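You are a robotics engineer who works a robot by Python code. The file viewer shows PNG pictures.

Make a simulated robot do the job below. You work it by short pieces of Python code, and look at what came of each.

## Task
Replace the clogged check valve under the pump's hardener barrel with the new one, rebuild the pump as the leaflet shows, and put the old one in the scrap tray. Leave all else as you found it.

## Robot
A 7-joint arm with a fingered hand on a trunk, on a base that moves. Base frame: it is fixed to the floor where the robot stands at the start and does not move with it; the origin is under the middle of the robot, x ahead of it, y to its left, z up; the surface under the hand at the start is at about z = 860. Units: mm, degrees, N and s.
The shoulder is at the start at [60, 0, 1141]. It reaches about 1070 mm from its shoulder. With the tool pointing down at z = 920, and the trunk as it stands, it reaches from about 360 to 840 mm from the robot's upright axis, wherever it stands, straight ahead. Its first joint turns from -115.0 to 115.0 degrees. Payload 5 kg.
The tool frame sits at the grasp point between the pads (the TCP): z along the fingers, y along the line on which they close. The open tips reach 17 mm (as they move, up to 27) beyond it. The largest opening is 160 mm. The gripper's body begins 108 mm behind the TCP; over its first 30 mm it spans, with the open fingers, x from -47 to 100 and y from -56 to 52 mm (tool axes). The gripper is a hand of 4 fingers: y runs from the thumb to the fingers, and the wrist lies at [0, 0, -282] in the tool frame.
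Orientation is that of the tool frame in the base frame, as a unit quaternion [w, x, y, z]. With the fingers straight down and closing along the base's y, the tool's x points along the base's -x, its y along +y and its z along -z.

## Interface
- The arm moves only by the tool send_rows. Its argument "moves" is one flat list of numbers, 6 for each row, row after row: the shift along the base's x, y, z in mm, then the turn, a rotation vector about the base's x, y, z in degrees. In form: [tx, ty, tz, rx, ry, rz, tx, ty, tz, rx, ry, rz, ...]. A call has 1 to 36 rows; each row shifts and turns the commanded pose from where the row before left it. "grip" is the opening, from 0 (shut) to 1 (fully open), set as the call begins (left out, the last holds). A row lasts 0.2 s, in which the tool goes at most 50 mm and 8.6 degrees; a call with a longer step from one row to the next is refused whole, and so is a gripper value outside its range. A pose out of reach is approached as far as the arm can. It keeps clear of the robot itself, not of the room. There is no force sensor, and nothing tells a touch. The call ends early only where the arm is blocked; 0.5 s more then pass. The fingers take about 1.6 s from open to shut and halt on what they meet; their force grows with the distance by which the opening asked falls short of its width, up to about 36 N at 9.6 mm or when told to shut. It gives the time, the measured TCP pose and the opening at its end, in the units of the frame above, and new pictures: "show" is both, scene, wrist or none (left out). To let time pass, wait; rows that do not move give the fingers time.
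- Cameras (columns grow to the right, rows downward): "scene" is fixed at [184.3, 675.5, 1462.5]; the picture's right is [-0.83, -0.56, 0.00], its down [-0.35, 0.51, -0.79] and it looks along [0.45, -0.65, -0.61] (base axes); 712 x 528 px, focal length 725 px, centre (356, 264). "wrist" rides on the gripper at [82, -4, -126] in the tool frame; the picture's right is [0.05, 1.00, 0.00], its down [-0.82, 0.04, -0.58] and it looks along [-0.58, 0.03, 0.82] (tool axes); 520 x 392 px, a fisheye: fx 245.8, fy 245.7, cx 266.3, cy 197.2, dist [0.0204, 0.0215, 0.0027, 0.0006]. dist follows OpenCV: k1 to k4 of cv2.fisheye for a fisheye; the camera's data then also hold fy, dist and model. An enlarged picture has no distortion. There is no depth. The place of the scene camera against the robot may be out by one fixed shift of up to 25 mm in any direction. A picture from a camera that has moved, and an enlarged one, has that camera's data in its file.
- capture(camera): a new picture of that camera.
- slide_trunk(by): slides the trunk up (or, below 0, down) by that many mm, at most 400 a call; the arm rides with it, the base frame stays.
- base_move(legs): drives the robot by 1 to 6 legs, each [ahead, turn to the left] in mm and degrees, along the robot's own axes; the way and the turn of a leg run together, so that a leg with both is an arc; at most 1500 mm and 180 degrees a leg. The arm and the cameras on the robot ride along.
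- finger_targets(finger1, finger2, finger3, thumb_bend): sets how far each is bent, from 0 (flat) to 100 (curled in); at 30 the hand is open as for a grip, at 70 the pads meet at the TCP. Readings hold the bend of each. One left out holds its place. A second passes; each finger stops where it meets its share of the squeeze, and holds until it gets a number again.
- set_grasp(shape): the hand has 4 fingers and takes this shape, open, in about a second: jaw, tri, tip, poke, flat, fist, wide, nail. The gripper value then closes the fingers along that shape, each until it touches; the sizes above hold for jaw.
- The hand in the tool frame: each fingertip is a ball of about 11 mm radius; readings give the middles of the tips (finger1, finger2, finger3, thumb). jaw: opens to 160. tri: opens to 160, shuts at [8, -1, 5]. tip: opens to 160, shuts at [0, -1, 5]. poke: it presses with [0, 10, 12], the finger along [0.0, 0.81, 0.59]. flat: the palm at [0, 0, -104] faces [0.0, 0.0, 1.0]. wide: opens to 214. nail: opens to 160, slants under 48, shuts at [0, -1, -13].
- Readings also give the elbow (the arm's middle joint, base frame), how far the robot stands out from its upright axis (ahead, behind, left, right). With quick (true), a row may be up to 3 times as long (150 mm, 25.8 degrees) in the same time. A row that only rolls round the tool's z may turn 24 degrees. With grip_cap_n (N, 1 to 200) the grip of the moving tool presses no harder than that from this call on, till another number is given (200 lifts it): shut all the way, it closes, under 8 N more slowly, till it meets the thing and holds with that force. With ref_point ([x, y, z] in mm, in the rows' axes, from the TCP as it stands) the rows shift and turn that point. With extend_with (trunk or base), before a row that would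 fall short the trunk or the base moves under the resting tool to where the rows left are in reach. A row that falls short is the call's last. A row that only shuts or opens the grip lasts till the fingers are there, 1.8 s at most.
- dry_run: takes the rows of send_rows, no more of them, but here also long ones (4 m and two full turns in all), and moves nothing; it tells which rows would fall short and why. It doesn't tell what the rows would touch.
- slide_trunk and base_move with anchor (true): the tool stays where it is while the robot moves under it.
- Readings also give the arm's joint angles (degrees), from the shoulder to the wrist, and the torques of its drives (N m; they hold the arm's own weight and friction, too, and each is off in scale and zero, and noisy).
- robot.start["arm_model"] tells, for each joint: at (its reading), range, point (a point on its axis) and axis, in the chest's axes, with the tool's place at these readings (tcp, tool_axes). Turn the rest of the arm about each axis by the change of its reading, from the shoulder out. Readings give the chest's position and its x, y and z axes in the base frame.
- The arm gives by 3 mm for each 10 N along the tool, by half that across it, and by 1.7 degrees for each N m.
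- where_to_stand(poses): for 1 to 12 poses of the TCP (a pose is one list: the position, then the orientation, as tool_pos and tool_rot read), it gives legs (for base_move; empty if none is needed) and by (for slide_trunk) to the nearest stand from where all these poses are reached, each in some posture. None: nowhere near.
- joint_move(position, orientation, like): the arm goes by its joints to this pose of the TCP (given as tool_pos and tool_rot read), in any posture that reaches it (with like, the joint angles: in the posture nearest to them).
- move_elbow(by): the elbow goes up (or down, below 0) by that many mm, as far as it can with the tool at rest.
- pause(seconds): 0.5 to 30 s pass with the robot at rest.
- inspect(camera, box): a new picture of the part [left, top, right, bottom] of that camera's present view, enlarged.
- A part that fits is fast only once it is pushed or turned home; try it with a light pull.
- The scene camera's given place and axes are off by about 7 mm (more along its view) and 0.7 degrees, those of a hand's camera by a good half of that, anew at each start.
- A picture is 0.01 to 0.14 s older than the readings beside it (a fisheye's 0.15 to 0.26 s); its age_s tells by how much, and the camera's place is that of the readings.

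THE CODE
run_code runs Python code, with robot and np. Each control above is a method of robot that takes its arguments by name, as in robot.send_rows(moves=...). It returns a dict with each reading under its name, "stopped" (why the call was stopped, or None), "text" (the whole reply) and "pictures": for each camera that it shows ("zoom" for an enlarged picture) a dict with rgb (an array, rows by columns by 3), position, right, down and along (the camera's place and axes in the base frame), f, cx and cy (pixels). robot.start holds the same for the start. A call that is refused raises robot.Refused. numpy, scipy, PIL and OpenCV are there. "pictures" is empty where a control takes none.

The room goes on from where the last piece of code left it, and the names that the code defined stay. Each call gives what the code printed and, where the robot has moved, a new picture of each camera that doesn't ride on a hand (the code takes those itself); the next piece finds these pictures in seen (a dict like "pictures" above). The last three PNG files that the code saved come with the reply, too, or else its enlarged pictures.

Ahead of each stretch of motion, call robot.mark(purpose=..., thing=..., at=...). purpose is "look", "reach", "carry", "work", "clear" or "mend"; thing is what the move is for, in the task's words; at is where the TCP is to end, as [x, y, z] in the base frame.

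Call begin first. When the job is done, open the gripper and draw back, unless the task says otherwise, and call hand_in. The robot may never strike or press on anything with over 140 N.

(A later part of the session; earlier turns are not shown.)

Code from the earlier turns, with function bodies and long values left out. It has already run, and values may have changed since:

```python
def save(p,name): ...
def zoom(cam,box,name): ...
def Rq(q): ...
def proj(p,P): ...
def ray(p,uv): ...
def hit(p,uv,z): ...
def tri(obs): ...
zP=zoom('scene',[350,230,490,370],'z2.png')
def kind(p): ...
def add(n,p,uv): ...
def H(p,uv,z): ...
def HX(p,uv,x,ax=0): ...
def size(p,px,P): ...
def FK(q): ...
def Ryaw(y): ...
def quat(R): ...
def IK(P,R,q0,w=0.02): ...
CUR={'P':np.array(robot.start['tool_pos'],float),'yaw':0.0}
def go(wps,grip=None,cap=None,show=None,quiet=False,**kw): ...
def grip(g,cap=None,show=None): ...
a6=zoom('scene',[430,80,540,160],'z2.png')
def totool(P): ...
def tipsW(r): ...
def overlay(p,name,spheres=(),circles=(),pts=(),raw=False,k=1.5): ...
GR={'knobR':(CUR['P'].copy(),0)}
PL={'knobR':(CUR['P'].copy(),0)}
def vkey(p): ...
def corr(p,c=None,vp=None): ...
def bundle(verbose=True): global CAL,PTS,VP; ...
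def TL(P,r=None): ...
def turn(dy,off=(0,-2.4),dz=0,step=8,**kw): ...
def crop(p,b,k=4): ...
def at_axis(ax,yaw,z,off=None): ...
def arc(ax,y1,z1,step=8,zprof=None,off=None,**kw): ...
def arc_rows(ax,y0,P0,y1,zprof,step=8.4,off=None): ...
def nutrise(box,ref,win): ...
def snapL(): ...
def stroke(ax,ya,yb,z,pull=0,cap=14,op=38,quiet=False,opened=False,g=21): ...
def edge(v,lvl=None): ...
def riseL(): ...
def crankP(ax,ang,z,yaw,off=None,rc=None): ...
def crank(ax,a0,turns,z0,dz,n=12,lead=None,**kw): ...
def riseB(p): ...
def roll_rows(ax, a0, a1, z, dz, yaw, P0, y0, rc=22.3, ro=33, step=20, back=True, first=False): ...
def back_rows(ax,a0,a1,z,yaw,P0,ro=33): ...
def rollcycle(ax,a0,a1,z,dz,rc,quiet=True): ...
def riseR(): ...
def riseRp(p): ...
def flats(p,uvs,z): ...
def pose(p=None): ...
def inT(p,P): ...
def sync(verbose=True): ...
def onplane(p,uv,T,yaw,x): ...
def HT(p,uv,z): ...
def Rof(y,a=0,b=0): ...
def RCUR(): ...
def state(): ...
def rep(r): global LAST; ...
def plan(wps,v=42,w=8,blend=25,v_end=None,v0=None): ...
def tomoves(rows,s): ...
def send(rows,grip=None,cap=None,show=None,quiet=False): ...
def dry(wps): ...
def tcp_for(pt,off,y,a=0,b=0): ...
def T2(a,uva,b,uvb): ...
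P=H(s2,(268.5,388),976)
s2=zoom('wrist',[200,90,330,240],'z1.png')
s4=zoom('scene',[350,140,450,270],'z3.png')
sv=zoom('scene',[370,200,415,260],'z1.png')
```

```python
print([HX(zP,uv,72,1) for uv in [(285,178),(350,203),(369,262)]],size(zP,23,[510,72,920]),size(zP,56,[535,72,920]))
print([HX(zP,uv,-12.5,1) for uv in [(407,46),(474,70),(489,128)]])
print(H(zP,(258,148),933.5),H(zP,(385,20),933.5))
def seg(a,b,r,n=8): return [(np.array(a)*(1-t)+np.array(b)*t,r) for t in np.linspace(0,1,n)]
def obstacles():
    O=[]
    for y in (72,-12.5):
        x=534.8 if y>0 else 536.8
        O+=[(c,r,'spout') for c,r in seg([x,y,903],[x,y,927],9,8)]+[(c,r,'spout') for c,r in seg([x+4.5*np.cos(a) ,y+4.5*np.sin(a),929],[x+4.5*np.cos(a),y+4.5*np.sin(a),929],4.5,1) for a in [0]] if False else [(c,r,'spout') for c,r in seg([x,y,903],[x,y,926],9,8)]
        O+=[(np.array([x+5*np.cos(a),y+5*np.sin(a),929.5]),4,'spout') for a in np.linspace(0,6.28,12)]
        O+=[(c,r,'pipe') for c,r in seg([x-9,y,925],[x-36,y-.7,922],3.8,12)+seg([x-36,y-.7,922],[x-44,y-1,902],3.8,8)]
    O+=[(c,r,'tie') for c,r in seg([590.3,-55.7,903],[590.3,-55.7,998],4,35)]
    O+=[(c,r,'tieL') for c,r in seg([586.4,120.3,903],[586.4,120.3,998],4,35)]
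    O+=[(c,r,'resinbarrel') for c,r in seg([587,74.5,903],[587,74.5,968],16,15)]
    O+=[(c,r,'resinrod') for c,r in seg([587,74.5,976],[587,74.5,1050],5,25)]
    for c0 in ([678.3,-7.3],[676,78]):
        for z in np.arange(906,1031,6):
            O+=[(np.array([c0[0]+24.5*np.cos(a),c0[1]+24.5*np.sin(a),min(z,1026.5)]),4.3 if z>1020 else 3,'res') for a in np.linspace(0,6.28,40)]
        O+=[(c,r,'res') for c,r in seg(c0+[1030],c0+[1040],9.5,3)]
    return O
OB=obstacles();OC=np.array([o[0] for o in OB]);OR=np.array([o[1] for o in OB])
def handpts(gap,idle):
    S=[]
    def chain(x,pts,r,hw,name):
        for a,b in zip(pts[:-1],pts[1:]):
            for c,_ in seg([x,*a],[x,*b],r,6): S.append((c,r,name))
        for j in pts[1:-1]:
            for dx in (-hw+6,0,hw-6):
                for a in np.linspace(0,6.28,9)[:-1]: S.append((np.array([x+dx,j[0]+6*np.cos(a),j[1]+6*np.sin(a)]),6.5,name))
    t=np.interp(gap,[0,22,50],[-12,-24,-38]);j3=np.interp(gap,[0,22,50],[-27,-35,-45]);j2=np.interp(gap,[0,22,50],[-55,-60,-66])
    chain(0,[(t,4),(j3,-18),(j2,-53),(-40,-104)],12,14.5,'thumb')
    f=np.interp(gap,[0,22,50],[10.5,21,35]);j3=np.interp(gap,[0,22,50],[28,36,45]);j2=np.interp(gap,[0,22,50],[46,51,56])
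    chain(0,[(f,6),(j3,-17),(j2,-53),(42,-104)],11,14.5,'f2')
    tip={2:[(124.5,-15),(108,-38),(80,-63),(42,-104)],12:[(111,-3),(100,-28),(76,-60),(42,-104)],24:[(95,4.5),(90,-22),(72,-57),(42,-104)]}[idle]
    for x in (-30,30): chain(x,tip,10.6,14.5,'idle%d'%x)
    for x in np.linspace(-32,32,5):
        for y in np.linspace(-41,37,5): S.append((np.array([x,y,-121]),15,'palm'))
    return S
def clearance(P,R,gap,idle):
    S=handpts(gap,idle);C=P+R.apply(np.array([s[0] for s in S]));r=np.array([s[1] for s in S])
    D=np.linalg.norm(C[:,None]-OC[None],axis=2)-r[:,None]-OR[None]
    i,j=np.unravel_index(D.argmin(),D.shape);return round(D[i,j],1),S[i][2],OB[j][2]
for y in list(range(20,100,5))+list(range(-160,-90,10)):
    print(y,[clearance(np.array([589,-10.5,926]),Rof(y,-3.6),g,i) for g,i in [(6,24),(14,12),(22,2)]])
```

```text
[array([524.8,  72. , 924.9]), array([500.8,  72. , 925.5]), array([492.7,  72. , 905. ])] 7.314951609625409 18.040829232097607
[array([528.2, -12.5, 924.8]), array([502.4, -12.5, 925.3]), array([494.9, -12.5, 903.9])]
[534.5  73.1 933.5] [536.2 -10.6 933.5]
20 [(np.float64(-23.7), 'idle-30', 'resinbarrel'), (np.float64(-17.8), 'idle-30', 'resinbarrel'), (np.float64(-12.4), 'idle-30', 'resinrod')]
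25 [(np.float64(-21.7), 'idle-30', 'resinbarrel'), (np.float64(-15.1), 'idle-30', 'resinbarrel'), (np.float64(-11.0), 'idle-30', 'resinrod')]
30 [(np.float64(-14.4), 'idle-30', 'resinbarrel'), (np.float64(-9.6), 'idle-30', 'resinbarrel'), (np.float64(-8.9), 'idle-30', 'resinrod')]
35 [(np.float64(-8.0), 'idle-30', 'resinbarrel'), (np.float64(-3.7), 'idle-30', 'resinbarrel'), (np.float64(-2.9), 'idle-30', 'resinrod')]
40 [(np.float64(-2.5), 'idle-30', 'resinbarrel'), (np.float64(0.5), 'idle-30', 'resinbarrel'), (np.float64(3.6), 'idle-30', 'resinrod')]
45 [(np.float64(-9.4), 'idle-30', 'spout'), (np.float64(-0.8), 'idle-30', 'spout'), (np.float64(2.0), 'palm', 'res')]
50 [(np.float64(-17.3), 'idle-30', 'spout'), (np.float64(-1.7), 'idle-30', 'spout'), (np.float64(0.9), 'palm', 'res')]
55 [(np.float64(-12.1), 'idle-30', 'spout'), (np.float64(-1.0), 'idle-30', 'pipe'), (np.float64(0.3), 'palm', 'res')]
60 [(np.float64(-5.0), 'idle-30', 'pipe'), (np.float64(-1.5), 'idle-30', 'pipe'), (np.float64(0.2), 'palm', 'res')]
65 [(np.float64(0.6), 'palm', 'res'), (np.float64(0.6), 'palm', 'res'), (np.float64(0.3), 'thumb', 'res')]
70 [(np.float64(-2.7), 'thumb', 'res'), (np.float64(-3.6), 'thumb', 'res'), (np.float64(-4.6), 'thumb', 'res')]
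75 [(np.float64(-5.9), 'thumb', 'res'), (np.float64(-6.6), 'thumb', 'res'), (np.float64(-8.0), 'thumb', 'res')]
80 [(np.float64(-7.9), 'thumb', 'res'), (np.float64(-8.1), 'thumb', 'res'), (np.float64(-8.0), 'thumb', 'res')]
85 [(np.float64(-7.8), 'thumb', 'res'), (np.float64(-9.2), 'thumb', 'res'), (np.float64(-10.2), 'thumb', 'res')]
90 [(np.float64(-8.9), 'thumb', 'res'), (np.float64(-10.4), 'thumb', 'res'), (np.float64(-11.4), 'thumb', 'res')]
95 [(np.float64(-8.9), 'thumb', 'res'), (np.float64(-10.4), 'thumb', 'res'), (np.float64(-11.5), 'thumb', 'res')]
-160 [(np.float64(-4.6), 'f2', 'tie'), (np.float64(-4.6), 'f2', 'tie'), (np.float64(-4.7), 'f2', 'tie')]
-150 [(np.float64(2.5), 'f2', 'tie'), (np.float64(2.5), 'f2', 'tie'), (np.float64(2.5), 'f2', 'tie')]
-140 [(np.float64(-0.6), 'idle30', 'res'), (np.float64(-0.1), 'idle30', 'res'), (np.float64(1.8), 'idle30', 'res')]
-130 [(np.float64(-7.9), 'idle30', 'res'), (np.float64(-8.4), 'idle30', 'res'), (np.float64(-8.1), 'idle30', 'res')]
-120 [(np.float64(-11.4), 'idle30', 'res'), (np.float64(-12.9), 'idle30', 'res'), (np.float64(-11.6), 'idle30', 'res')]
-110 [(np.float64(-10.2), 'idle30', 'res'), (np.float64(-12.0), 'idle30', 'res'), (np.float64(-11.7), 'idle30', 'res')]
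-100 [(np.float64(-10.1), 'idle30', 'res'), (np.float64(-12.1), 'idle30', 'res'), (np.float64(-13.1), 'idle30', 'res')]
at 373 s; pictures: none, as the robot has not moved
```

```python
from scipy.spatial import cKDTree
HP={k:handpts(*k) for k in [(6,24),(14,12),(20,2)]}
HA={k:(np.array([s[0] for s in S if not (s[2]=='palm' and abs(s[0][0])>20 and abs(s[0][1]+2)>25)]),np.array([s[1] for s in S if not (s[2]=='palm' and abs(s[0][0])>20 and abs(s[0][1]+2)>25)]),[s[2] for s in S if not (s[2]=='palm' and abs(s[0][0])>20 and abs(s[0][1]+2)>25)]) for k,S in HP.items()}
TREES=[(r,cKDTree(OC[OR==r]),np.where(OR==r)[0]) for r in np.unique(OR)]
def clr(P,R,zs=(0,15,30,45,60,80)):
    best=(1e9,)
    for k,(C0,r0,nm) in HA.items():
        for dz in zs:
            C=P+[0,0,dz]+R.apply(C0)
            for r,t,idx in TREES:
                d,j=t.query(C);d=d-r-r0;i=d.argmin()
                if d[i]<best[0]: best=(round(float(d[i]),1),k,dz,nm[i],OB[idx[j[i]]][2])
    return best
res=[]
for y in list(range(34,48,2))+list(range(58,78,2)):
    for a in (-4,0):
        for b in (-10,-5,0,5,10,15):
            R=Rof(y,a,b);P=np.array([589,-10.5,921])-R.apply([0,0,5])
            res.append((clr(P,R),y,a,b))
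res.sort(key=lambda t:-t[0][0])
for t in res[:14]: print(t)
print([t for t in res if t[2]==-4][:5])
print(Rof(0,0,10).apply([0,0,-1]),Ryaw(0).apply([1,0,0]))
```

```text
((3.5, (6, 24), 0, 'idle-30', 'pipe'), 64, -4, -10)
((2.8, (20, 2), 45, 'thumb', 'res'), 66, -4, -5)
((2.1, (6, 24), 0, 'idle30', 'pipe'), 66, -4, -10)
((1.6, (6, 24), 0, 'idle-30', 'pipe'), 64, -4, -5)
((1.3, (6, 24), 0, 'idle-30', 'pipe'), 62, -4, -10)
((1.0, (20, 2), 0, 'f2', 'spout'), 66, 0, -10)
((0.7, (20, 2), 45, 'thumb', 'res'), 68, -4, -5)
((0.6, (6, 24), 0, 'idle-30', 'resinbarrel'), 38, -4, -10)
((0.0, (6, 24), 0, 'idle-30', 'pipe'), 64, -4, 0)
((0.0, (6, 24), 0, 'idle30', 'pipe'), 68, -4, -10)
((-0.2, (14, 12), 0, 'idle-30', 'pipe'), 64, 0, -10)
((-0.4, (6, 24), 0, 'idle30', 'pipe'), 68, 0, -5)
((-0.6, (14, 12), 0, 'idle-30', 'pipe'), 66, 0, -5)
((-0.7, (14, 12), 0, 'idle30', 'pipe'), 38, 0, -10)
[((3.5, (6, 24), 0, 'idle-30', 'pipe'), 64, -4, -10), ((2.8, (20, 2), 45, 'thumb', 'res'), 66, -4, -5), ((2.1, (6, 24), 0, 'idle30', 'pipe'), 66, -4, -10), ((1.6, (6, 24), 0, 'idle-30', 'pipe'), 64, -4, -5), ((1.3, (6, 24), 0, 'idle-30', 'pipe'), 62, -4, -10)]
[0.2 0.  1. ] [-1.  0.  0.]
at 373 s; pictures: none, as the robot has not moved
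```

```python
sync()
r=go([(CUR['P']+[0,0,45],55)],v=22,v0=6,v_end=22,quiet=True)
robot.mark(purpose='reach',thing='hardener spring',at=[589,-10.5,946])
p=tcp_for([589,-10.4,966],[0.3,0.3,5],55,-3.6)
r=go([([640,-150,1050],55,-2.5),([589,-15,1060],55,-3.6),(p+[0,0,55],55,-3.6),(p,55,-3.6)],grip=26,v=32,v0=22,v_end=4,blend=25)
s1=zoom('wrist',[225,115,315,215],'z1.png')
s2=zoom('scene',[370,200,415,260],'z2.png')
```

```text
sync [-0.1  0.   0.7]
t 377.5 stop None pos [590.5, -10.9, 972.1] err [ 0.8 -0.4  1.1] rot err [-0.32, -0.1, -0.22] gap 26.1
   tips [[30.2, 124.7, -14.1], [-0.4, 23.5, 6.0], [-30.1, 125.1, -15.4], [-1.0, -24.3, 4.1]] q [53.9, 60.7, 81.0, 101.2, -86.5, 92.8, -131.6] tau [0.44, -20.78, 12.4, -6.79, 0.33, 0.33, -0.21]
at 377 s; pictures: scene, z1.png, z2.png
```

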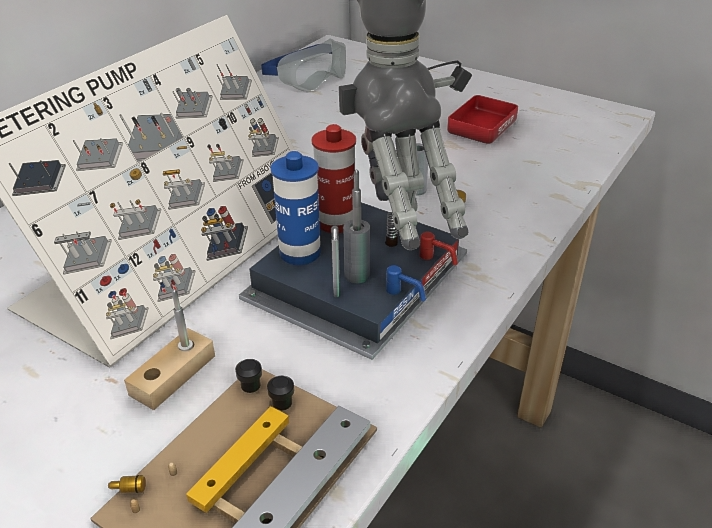

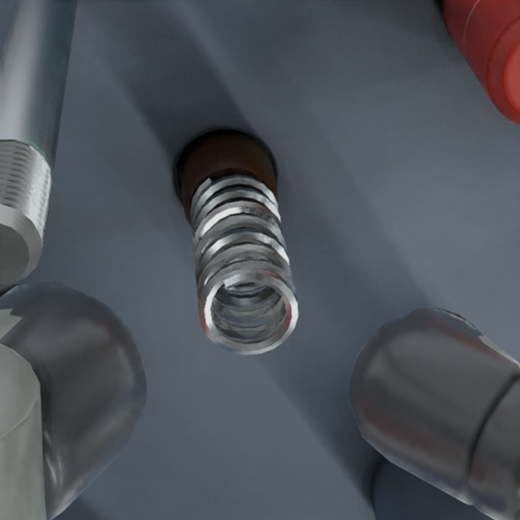

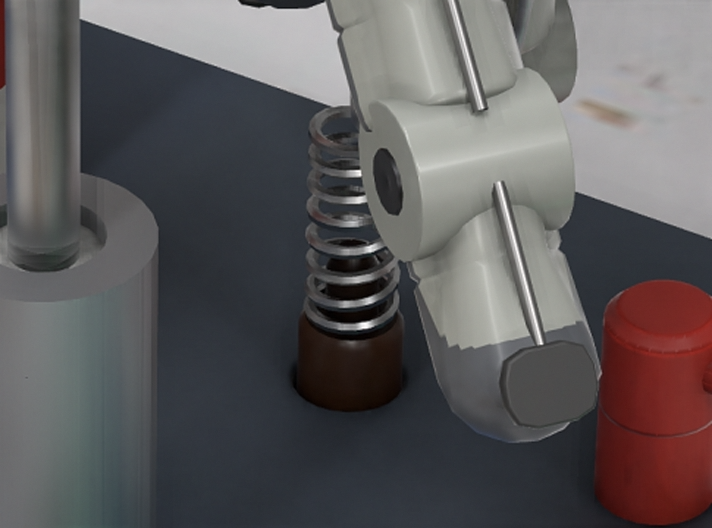

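```python
X,e=T2(s1,(250,310),sv,(356,131));print('spring top',X,e,inT(s1,X))
Xh,e=T2(s1,(227,176),sv,(350,380));print('hole',Xh,e)
print(pose(s1)[0],CUR['P'])
print(HT(s1,(146,392),4.1),HT(s1,(351,392),6.0))
overlay(s1,'z1.png',circles=[(X,7.1),(Xh,9)],k=1.5)
overlay(sv,'z2.png',circles=[(X,7.1),(Xh,9)],k=1.2)
```

```text
spring top [588.5  -9.5 945.7] [0.4, 0.4] [-0.3  1.6 25. ]
hole [588.8 -10.1 899.9] [0.3, 0.3]
[591.  -11.4 970.5] [589.7 -10.5 971. ]
[ -0.5 -11.7   4.1] [-0.5 14.9  6. ]
at 377 s; pictures: z1.png, z2.png
```

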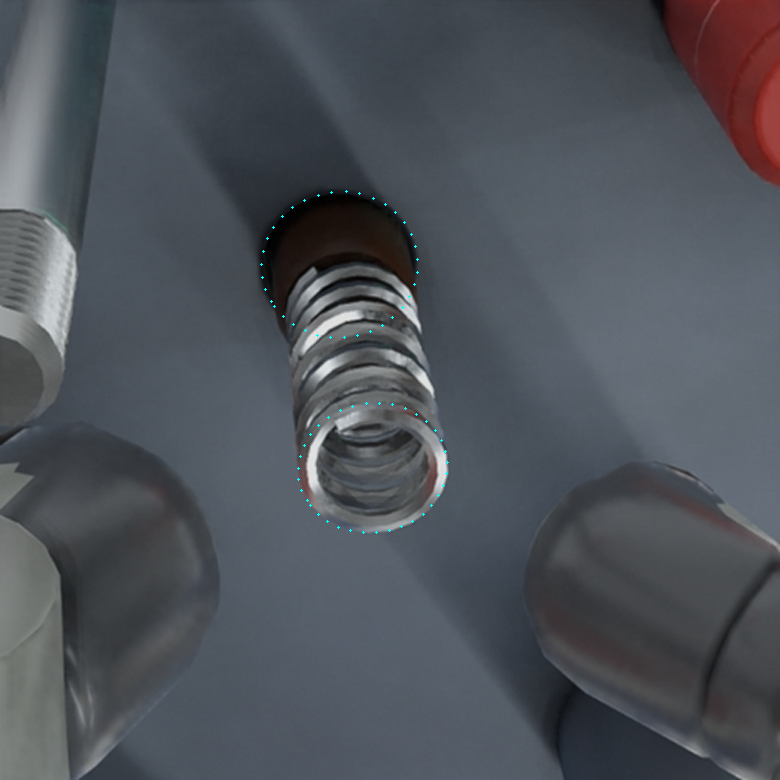

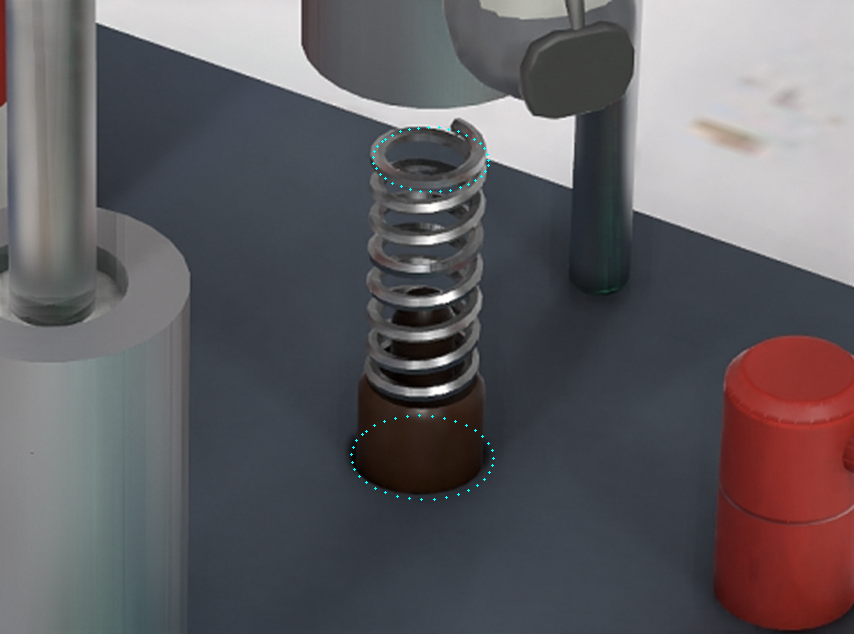

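```python
r=go([(CUR['P']+[-0.6,0.4,-26],55)],v=8,v0=6,v_end=2)
r=grip(5,cap=6)
GR['spring']=state()
s2=zoom('wrist',[225,115,315,215],'z1.png')
robot.mark(purpose='carry',thing='hardener spring',at=[585,402,899])
r=go([(CUR['P']+[0,0,32],55)],v=7,v0=3,v_end=6)
s3=zoom('wrist',[225,115,315,215],'z2.png')
s4=zoom('scene',[365,180,425,260],'z3.png')
```

```text
t 379.0 stop None pos [589.9, -8.4, 945.7] err [0.8 1.7 0.7] rot err [-0.22, -0.05, -0.07] gap 26.1
   tips [[30.2, 124.7, -14.1], [-0.4, 23.5, 6.0], [-30.1, 125.1, -15.4], [-1.0, -24.3, 4.1]] q [53.2, 62.3, 79.0, 102.3, -87.5, 90.0, -129.4] tau [0.21, -20.81, 12.68, -6.99, 0.28, 0.42, -0.17]
t 380.5 stop None pos [589.8, -8.5, 945.7] err [0.7 1.6 0.7] rot err [-0.27, -0.2, -0.17] gap 12.0
   tips [[29.9, 110.6, -3.1], [0.2, 15.3, 6.3], [-29.2, 113.0, -5.2], [0.1, -18.5, 3.9]] q [53.2, 62.3, 79.0, 102.3, -87.5, 90.0, -129.4] tau [-1.08, -21.48, 12.63, -6.33, 0.42, 0.57, -0.29]
t 382.1 stop None pos [589.1, -11.1, 977.7] err [ 0.  -1.   0.7] rot err [-0.16, -0.15, -0.07] gap 12.0
   tips [[29.9, 98.2, 4.1], [0.2, 15.3, 6.3], [-30.8, 95.4, 3.4], [0.1, -18.5, 3.9]] q [54.2, 60.0, 81.4, 101.3, -85.9, 93.1, -131.9] tau [-0.68, -20.51, 12.58, -7.4, 0.47, 0.63, -0.24]
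at 382 s; pictures: scene, z1.png, z2.png, z3.png
```

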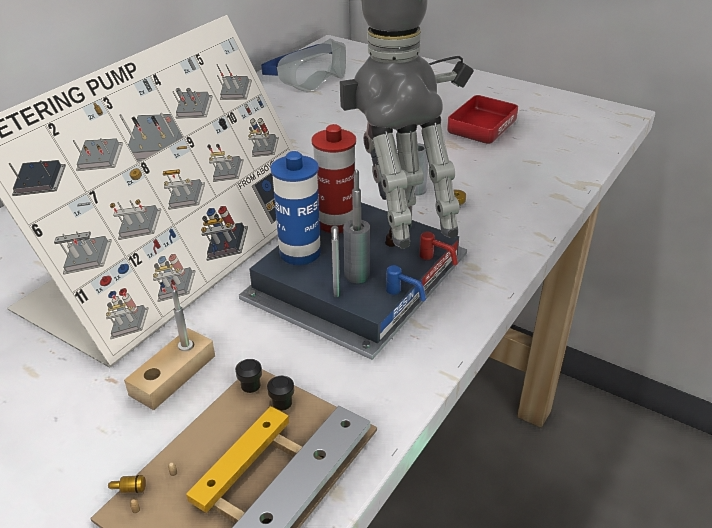

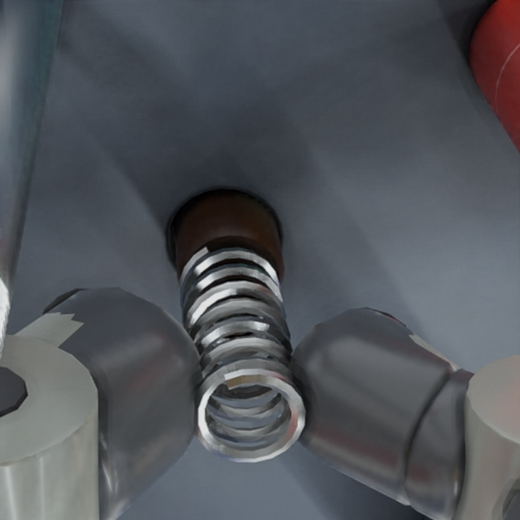

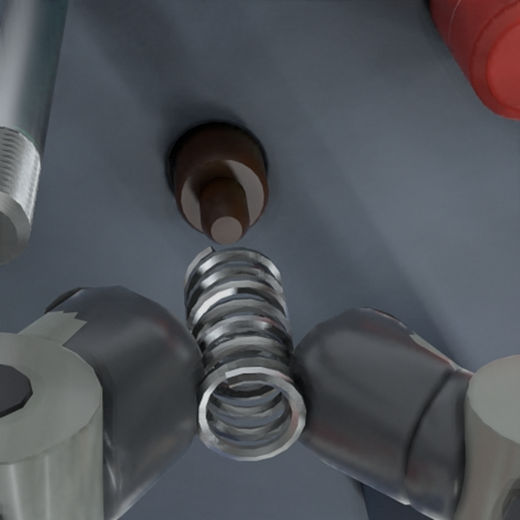

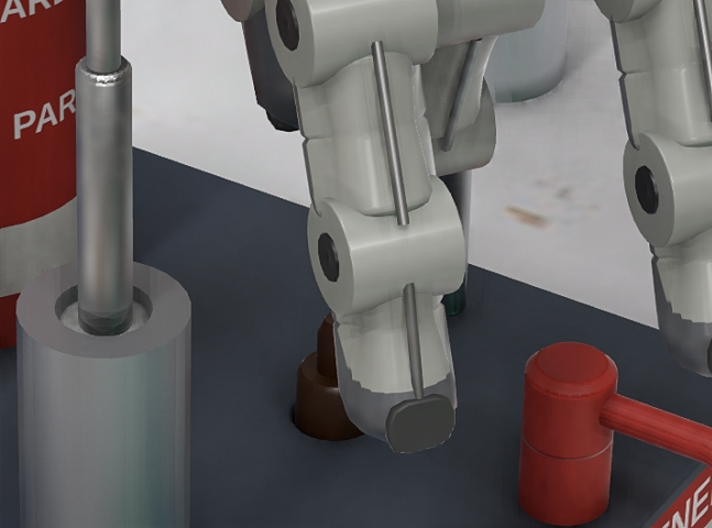

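```python
SB=HT(s3,(236,291),33);print(SB,HT(s3,(251,413),-1.5))
VS=H(s3,(226,229),924.5);print('old valve top',VS)
p=tcp_for([585,401.7,888],SB,55,-3.6);print(p)
r=go([([585,-12,1092],55),([575,130,1095],55),(p+[0,-10,110],55),(p,55)],v=34,v0=8,v_end=4,blend=35)
s5=zoom('wrist',[225,115,315,215],'z1.png')
s6=zoom('scene',[125,415,225,505],'z2.png')
```

```text
[-1.3 -0.  33. ] [ 0.8  1.7 -1.5]
old valve top [588.8  -8.5 924.5]
[585.9 399.4 920.9]
t 387.1 stop None pos [586.3, 398.9, 921.7] err [ 0.4 -0.5  0.8] rot err [-0.16, -0.15, -0.07] gap 12.0
   tips [[29.9, 98.2, 4.1], [0.2, 15.3, 6.3], [-30.8, 95.4, 3.4], [0.5, -17.3, 4.7]] q [-0.4, 70.1, 71.9, 74.4, -90.2, 93.7, -104.5] tau [0.46, -28.24, 13.02, -6.48, 0.4, 0.24, -0.1]
at 387 s; pictures: scene, z1.png, z2.png
```

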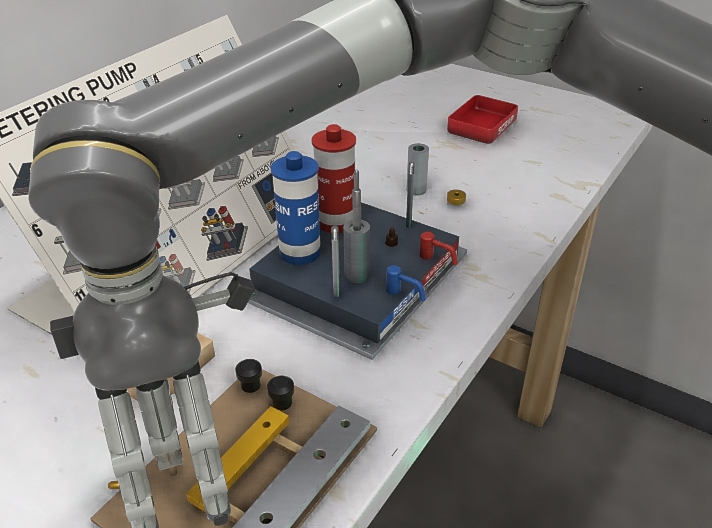

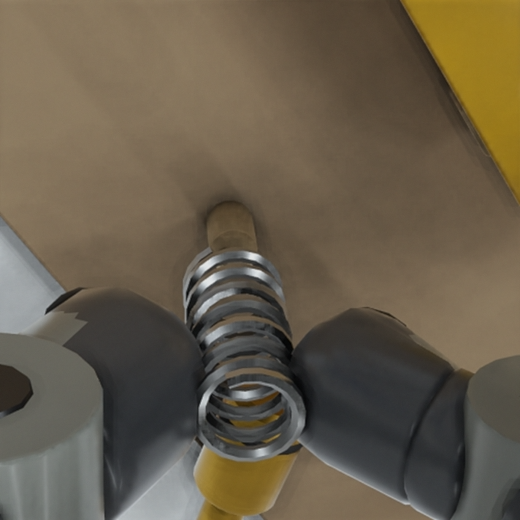

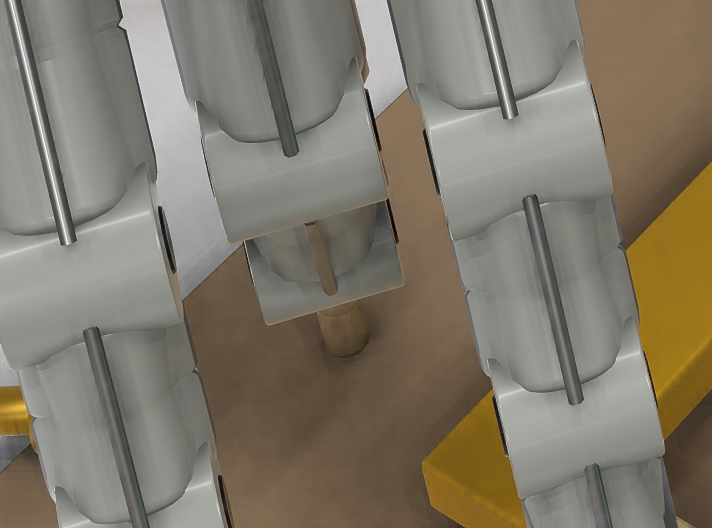

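```python
REF_seat=zoom('scene',[370,200,415,260],'z1.png')
Ppeg=H(s5,(230,224),866.8);T,R=pose(s5);print(Ppeg,T,Ppeg-T)
Pv=H(s2,(226,238),900.5);T2_,R2=pose(s2);print(Pv,Pv-T2_)
print('spring bottom now',T+R.apply(SB),'top',T+R.apply([0.8,1.7,-1.5]))
overlay(s5,'z2.png',circles=[(Ppeg,4),(T+R.apply(SB),7.1)],k=1.5)
```

```text
[585.  402.7 866.8] [586.4 400.6 921.5] [ -1.4   2.1 -54.7]
[587.6 -10.8 900.5] [ -1.9  -1.2 -43.5]
spring bottom now [585.4 402.7 888.6] top [584.6 400.9 923.2]
at 387 s; pictures: z1.png, z2.png
```

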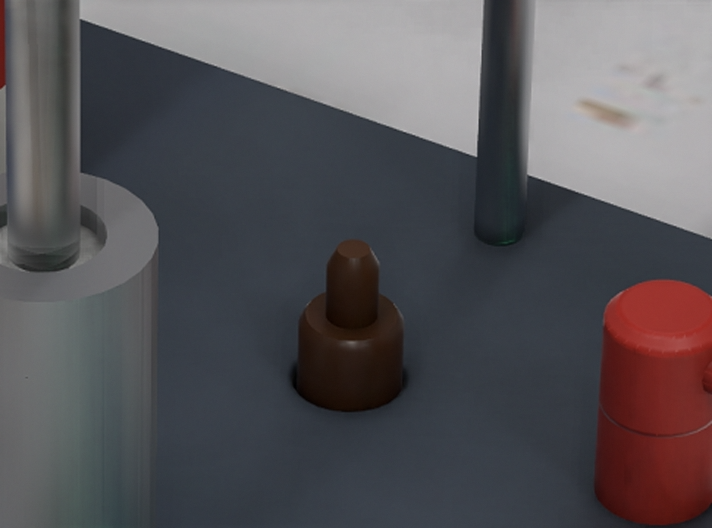

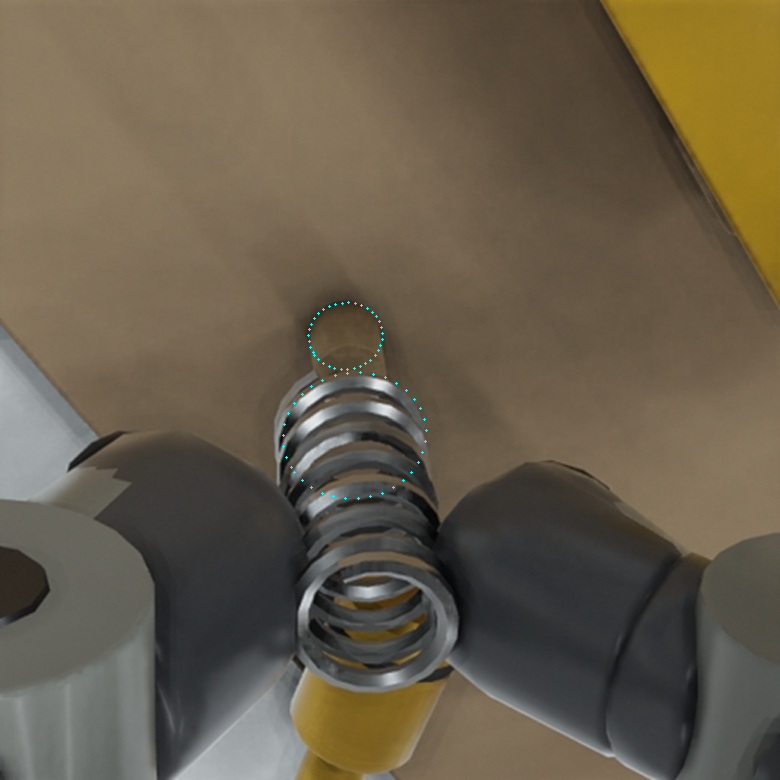

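```python
r=go([(CUR['P']+[-0.3,0.8,-4],55),(CUR['P']+[-0.3,0.8,-21],55)],v=4.5,v0=3,v_end=1.5,blend=1)
PL['spring']=state()
s5=zoom('wrist',[225,115,315,215],'z1.png')
robot.mark(purpose='clear',thing='hardener spring',at=[585.6,400,960])
r=grip(26)
s6=zoom('wrist',[225,115,315,215],'z2.png')
```

```text
t 388.8 stop None pos [584.9, 400.2, 901.7] err [-0.7 -0.   1.8] rot err [-0.16, -0.15, -0.07] gap 12.0
   tips [[29.9, 98.2, 4.1], [0.2, 15.3, 6.3], [-30.8, 95.4, 3.4], [0.5, -17.3, 4.7]] q [-0.5, 71.5, 70.9, 74.9, -90.4, 91.5, -103.1] tau [-0.51, -27.97, 12.82, -6.57, 0.47, 0.47, -0.23]
t 390.3 stop None pos [584.8, 400.2, 901.9] err [-0.8 -0.   2. ] rot err [-0.16, -0.15, -0.07] gap 26.4
   tips [[30.4, 121.1, -11.0], [0.3, 22.6, 6.3], [-30.0, 123.9, -13.2], [0.2, -24.7, 3.8]] q [-0.5, 71.4, 70.9, 74.9, -90.4, 91.6, -103.1] tau [0.15, -28.11, 12.61, -5.82, 0.48, 0.42, -0.26]
at 390 s; pictures: scene, z1.png, z2.png
```

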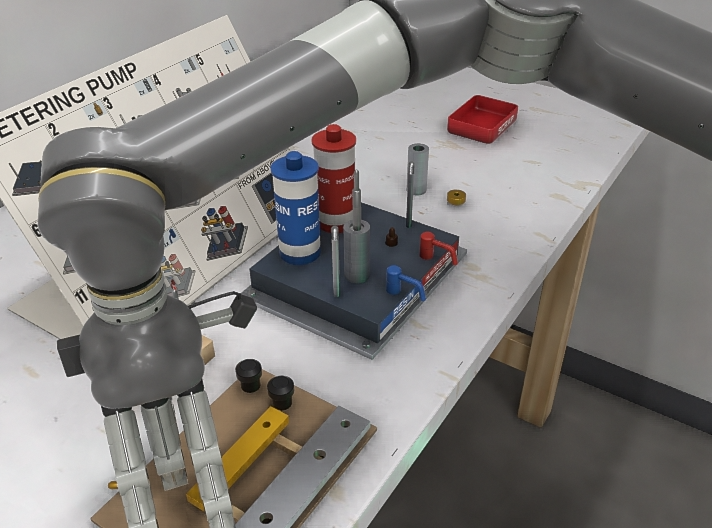

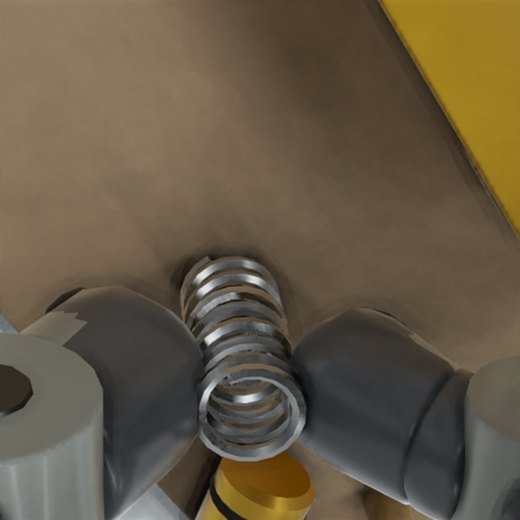

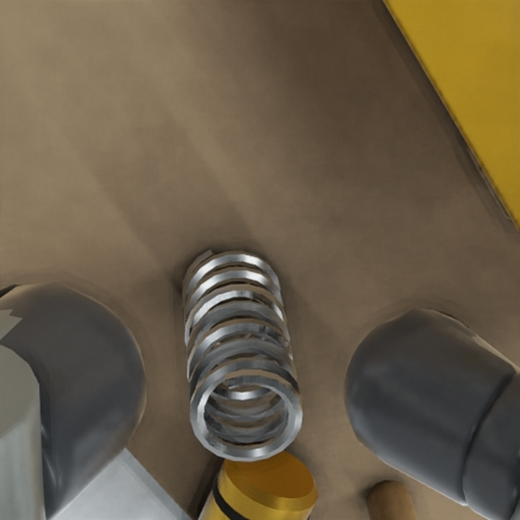

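```python
sync()
r=go([(CUR['P']+[1.5,-1,55],55)],v=22,v0=6,v_end=15,quiet=True)
vw=zoom('wrist',[225,130,315,220],'z1.png')
robot.mark(purpose='reach',thing='old check valve',at=[589,-10.5,926])
Y,A,B=65,-3.6,-9
p=tcp_for([588.8,-10.1,947],[0,1.5,5],Y,A,B)
r=go([([580,330,1060],57,A,-2),([575,60,1095],62,A,-6),(p+[-2,-2,130],Y,A,B),(p,Y,A,B)],grip=20,v=36,v0=20,v_end=4,blend=35)
s1=zoom('wrist',[225,115,315,215],'z2.png')
s2=zoom('scene',[290,90,470,300],'z3.png')
```

```text
sync [-0.3  0.1  0.5]
t 396.1 stop None pos [588.5, -11.0, 951.8] err [-1.6  0.6 -0. ] rot err [-0.2, 0.2, -0.09] gap 19.1
   tips [[29.7, 123.9, -15.4], [-0.2, 20.1, 6.3], [-30.0, 123.9, -13.2], [0.1, -23.6, 3.6]] q [59.8, 66.5, 84.0, 104.8, -86.1, 86.0, -140.4] tau [0.26, -21.2, 13.12, -5.52, 0.45, 0.32, -0.18]
at 396 s; pictures: scene, z1.png, z2.png, z3.png
```

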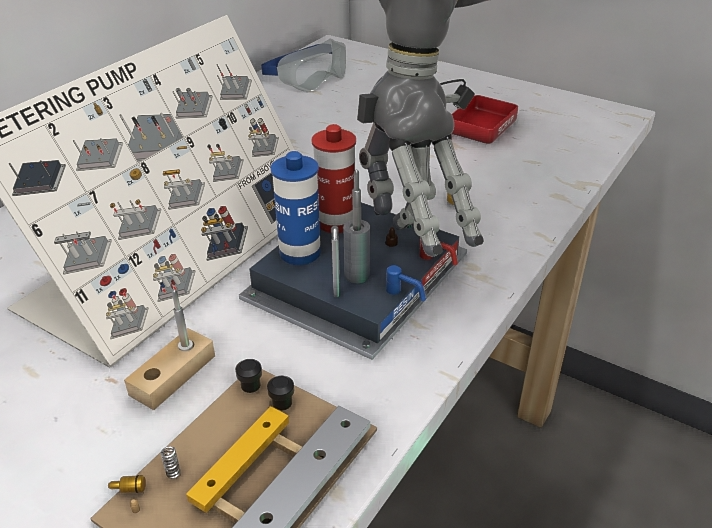

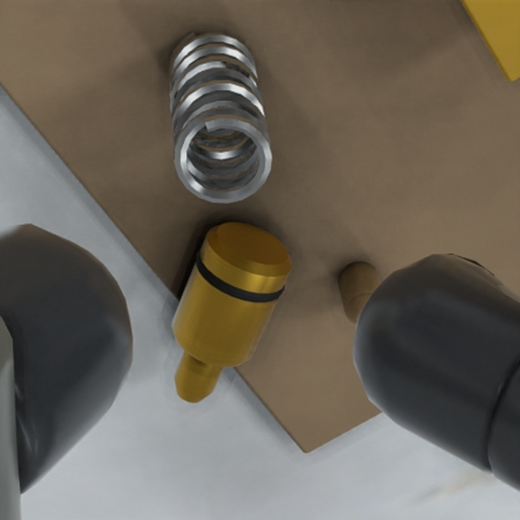

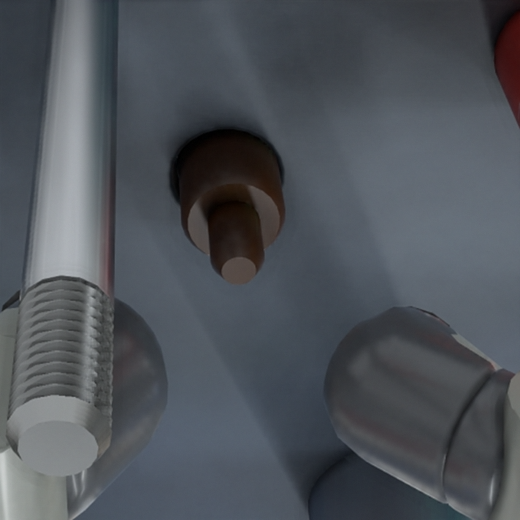

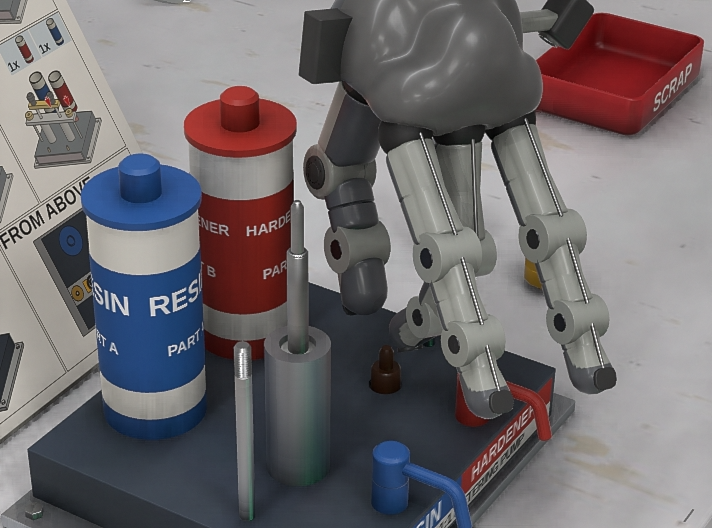

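```python
X,e=T2(s1,(238,270),REF_seat,(354,249));print('stem top',X,e)
Xs,e=T2(s1,(234,222),REF_seat,(352,316));print('shoulder',Xs,e)
Xh,e=T2(s1,(227,180),REF_seat,(350,380));print('hole',Xh,e)
T,R=pose(s1);print(T,CUR['P'],HT(s1,(167,395),3.6),HT(s1,(324,393),6.3))
PIN=np.array([-0.2,1.5,5.3])
tgt=np.r_[X[:2],X[2]-5.5];print('delta',tgt-(T+R.apply(PIN)))
```

```text
stem top [589.  -11.  923.3] [0.6, 0.6]
shoulder [588.9 -10.8 911.2] [0.6, 0.6]
hole [589.1 -10.7 899.3] [0.4, 0.4]
[590.  -12.4 952.9] [590.1 -11.6 951.8] [-0.5 -9.   3.6] [-1.  11.4  6.3]
delta [  0.2  -0.3 -29.9]
at 396 s; pictures: none, as the robot has not moved
```

```python
r=go([(CUR['P']+[0.2,-0.3,-28.3],Y)],v=7,v0=6,v_end=1.5)
s2=zoom('wrist',[225,115,315,215],'z1.png')
r=grip(0,cap=14)
GR['old']=state()
s3=zoom('wrist',[225,115,315,215],'z2.png')
robot.mark(purpose='work',thing='old check valve',at=[590,-12,930])
r=send(np.array([[0,0,1.5,0],[0,0,2,0],[0,0,2.5,0]]))
s4=zoom('wrist',[225,115,315,215],'z3.png')
```

```text
t 397.6 stop None pos [588.9, -12.6, 924.8] err [-1.4 -0.7  1.3] rot err [-0.2, 0.2, -0.09] gap 19.1
   tips [[29.7, 123.9, -15.4], [-0.2, 20.1, 6.3], [-30.0, 123.9, -13.2], [0.1, -23.6, 3.6]] q [59.6, 68.6, 82.2, 105.7, -87.9, 83.9, -138.9] tau [0.01, -21.35, 13.51, -5.17, 0.41, 0.24, -0.25]
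t 398.9 stop None pos [588.0, -13.8, 924.0] err [-2.3 -1.9  0.5] rot err [-0.2, 0.2, -0.09] gap 4.5
   tips [[30.0, 115.0, -7.1], [0.2, 12.4, 6.8], [-31.0, 117.0, -9.9], [0.2, -13.5, 3.6]] q [59.7, 68.5, 82.2, 105.7, -87.9, 83.9, -139.0] tau [-1.17, -21.26, 13.46, -4.89, 0.61, 0.3, -0.2]
t 400.0 stop None pos [588.3, -12.8, 930.1] err [-2.  -0.9  0.6] rot err [-0.2, 0.2, -0.09] gap 1.8
   tips [[30.2, 100.9, 2.2], [0.2, 12.4, 6.8], [-30.2, 95.0, 4.7], [0.2, -12.9, 3.6]] q [59.6, 68.0, 82.6, 105.5, -87.4, 84.3, -139.2] tau [-0.9, -20.81, 13.57, -5.59, 0.65, 0.29, -0.32]
at 400 s; pictures: scene, z1.png, z2.png, z3.png
```

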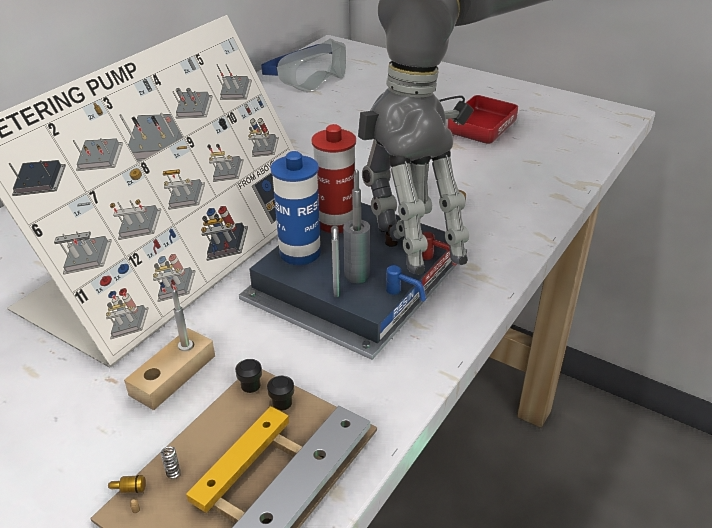

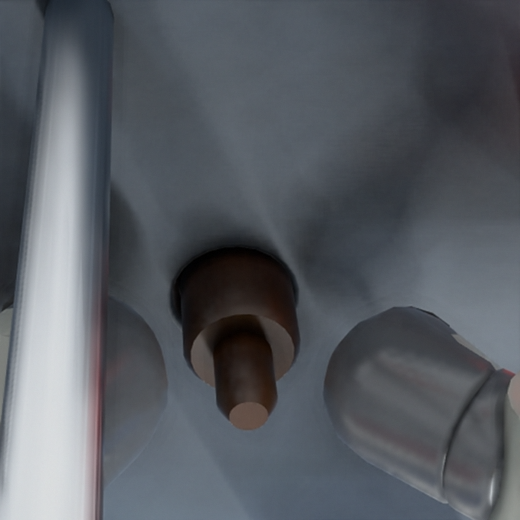

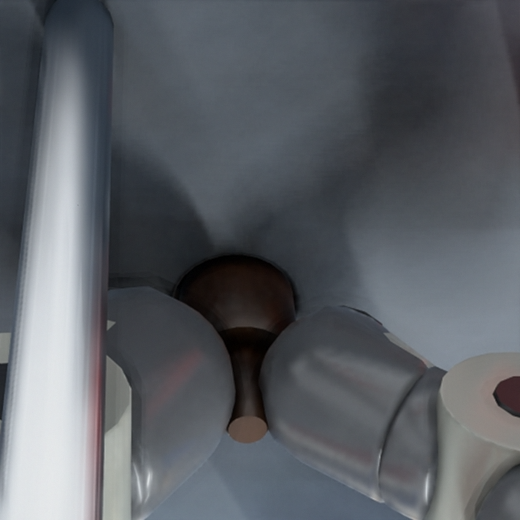

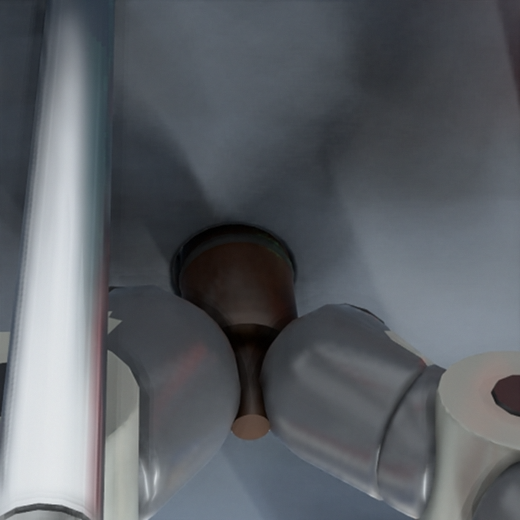

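```python
robot.mark(purpose='carry',thing='old check valve',at=[680,-468,895])
r=go([(CUR['P']+[0,0,24],Y)],v=7,v0=3,v_end=6,cap=9)
s4=zoom('wrist',[225,115,315,215],'z1.png')
for uv in [(116,246),(400,325),(572,172),(300,101)]: print('tray',H(a6,uv,886))
print(H(a6,(392,420),860))
```

```text
t 401.5 stop None pos [589.7, -11.7, 954.1] err [-0.6  0.2  0.6] rot err [-0.2, 0.2, -0.09] gap 3.0
   tips [[30.5, 103.9, -0.1], [0.2, 12.4, 6.8], [-29.8, 103.1, -0.1], [0.1, -13.8, 4.0]] q [60.0, 67.0, 84.6, 104.7, -86.8, 86.8, -140.6] tau [-0.87, -21.16, 13.29, -5.99, 0.48, 0.41, -0.18]
tray [ 720.  -406.8  886. ]
tray [ 634.1 -407.7  886. ]
tray [ 635.1 -519.7  886. ]
tray [ 720.7 -519.3  886. ]
[ 631.5 -403.8  860. ]
at 401 s; pictures: scene, z1.png
```

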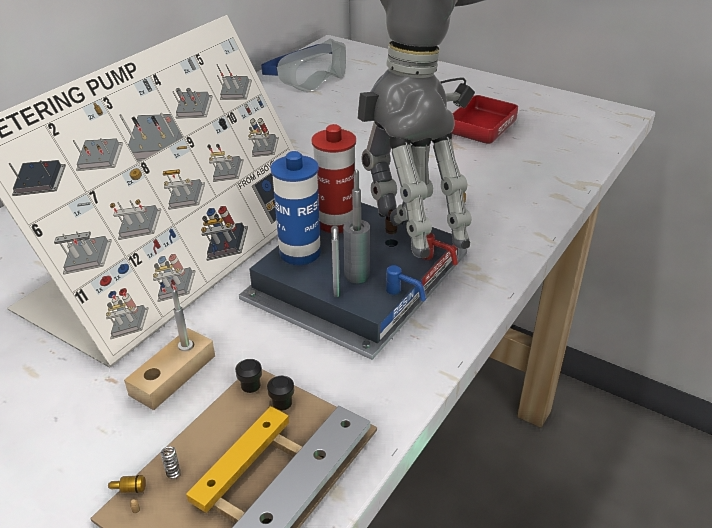

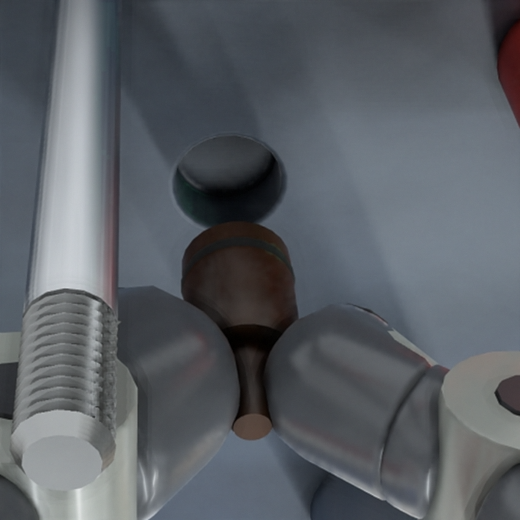

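```python
REF_hole=zoom('scene',[370,200,415,260],'z3.png')
wp=[([588,-14,1062],Y,A,B),([625,-230,1045],45,A,B),([672,-458,985],22,A,B),([672,-458,912],22,A,B)]
dry(wp+[([672,-458,897],22,A,B)])
r=go(wp,v=32,v0=7,v_end=4,blend=35)
s4=zoom('wrist',[190,70,350,250],'z1.png')
s5=zoom('scene',[430,50,540,160],'z2.png')
```

```text
every row is in reach
fingertips at the last pose, as now bent (base frame): [[604.0, -373.0, 899.0], [667.0, -446.0, 892.0], [659.0, -351.0, 909.0], [677.0, -471.0, 893.0]]
t 406.8 stop None pos [670.5, -458.4, 912.1] err [-1.5 -0.4  0.1] rot err [0.02, -0.01, 0.29] gap 1.5
   tips [[30.5, 103.9, -0.1], [0.2, 12.4, 6.8], [-29.8, 103.1, -0.1], [0.1, -13.8, 4.0]] q [59.3, 78.3, 68.7, 40.3, -87.1, 98.2, -165.6] tau [-0.53, -34.81, 9.33, -5.56, 0.48, 0.37, -0.16]
at 407 s; pictures: scene, z3.png, z1.png, z2.png
```

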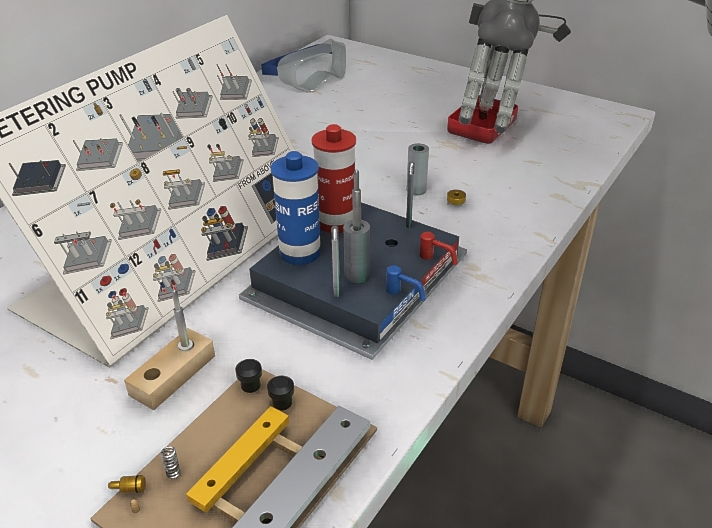

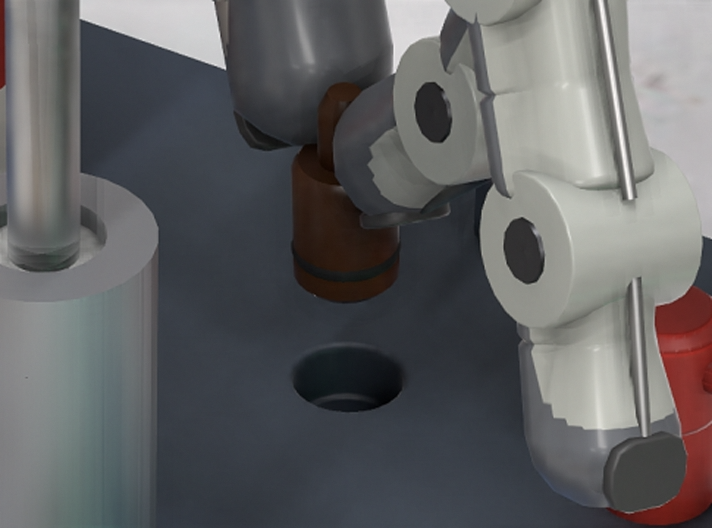

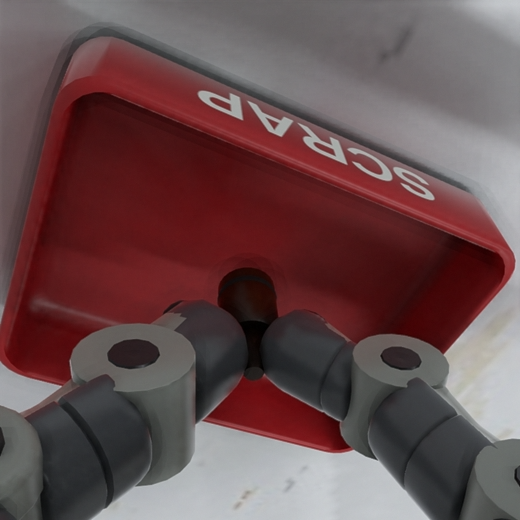

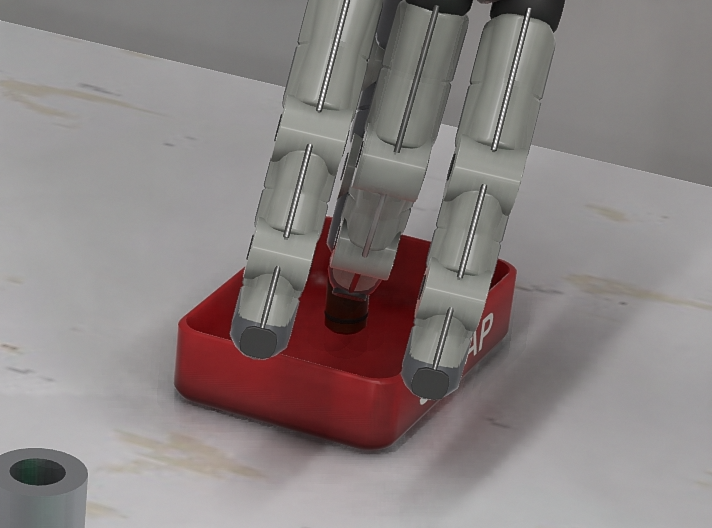

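```python
r=go([([672,-458,898],22)],v=5,v0=5,v_end=1.5)
robot.mark(purpose='clear',thing='old check valve',at=[650,-430,980])
r=grip(26)
s4=zoom('wrist',[190,70,350,250],'z1.png')
r=go([([671,-458,935],22),([640,-400,1010],25)],v=28,v0=6,blend=20)
s5=zoom('scene',[430,80,540,160],'z2.png')
vs=zoom('scene',[85,440,195,528],'z3.png')
```

```text
t 408.0 stop None pos [670.7, -458.5, 899.7] err [-1.3 -0.5  1.7] rot err [0.02, -0.01, 0.29] gap 1.5
   tips [[30.5, 103.9, -0.1], [0.2, 12.4, 6.8], [-29.8, 103.1, -0.1], [-0.2, -13.3, 3.4]] q [59.6, 79.1, 68.4, 40.9, -86.9, 96.7, -164.9] tau [-1.24, -33.45, 9.49, -6.87, 0.61, 0.51, -0.23]
t 409.7 stop None pos [671.1, -458.3, 899.6] err [-0.9 -0.3  1.6] rot err [0.02, -0.01, 0.29] gap 23.8
   tips [[30.0, 124.2, -14.8], [0.5, 22.8, 7.2], [-30.4, 121.5, -11.5], [0.0, -26.1, 4.7]] q [59.6, 79.1, 68.4, 40.9, -86.8, 96.7, -164.9] tau [0.08, -33.07, 9.09, -6.08, 0.54, 0.38, -0.21]
t 412.0 stop None pos [638.6, -400.3, 1010.3] err [-1.4 -0.3  0.3] rot err [-0.05, -0.03, -0.14] gap 23.8
   tips [[30.0, 124.2, -14.8], [0.5, 22.8, 7.2], [-29.2, 123.6, -13.9], [0.0, -26.1, 4.7]] q [68.6, 67.2, 74.5, 60.8, -85.4, 100.3, -158.1] tau [-0.6, -28.38, 11.21, -6.97, 0.66, 0.53, -0.23]
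at 412 s; pictures: scene, z1.png, z2.png, z3.png
```

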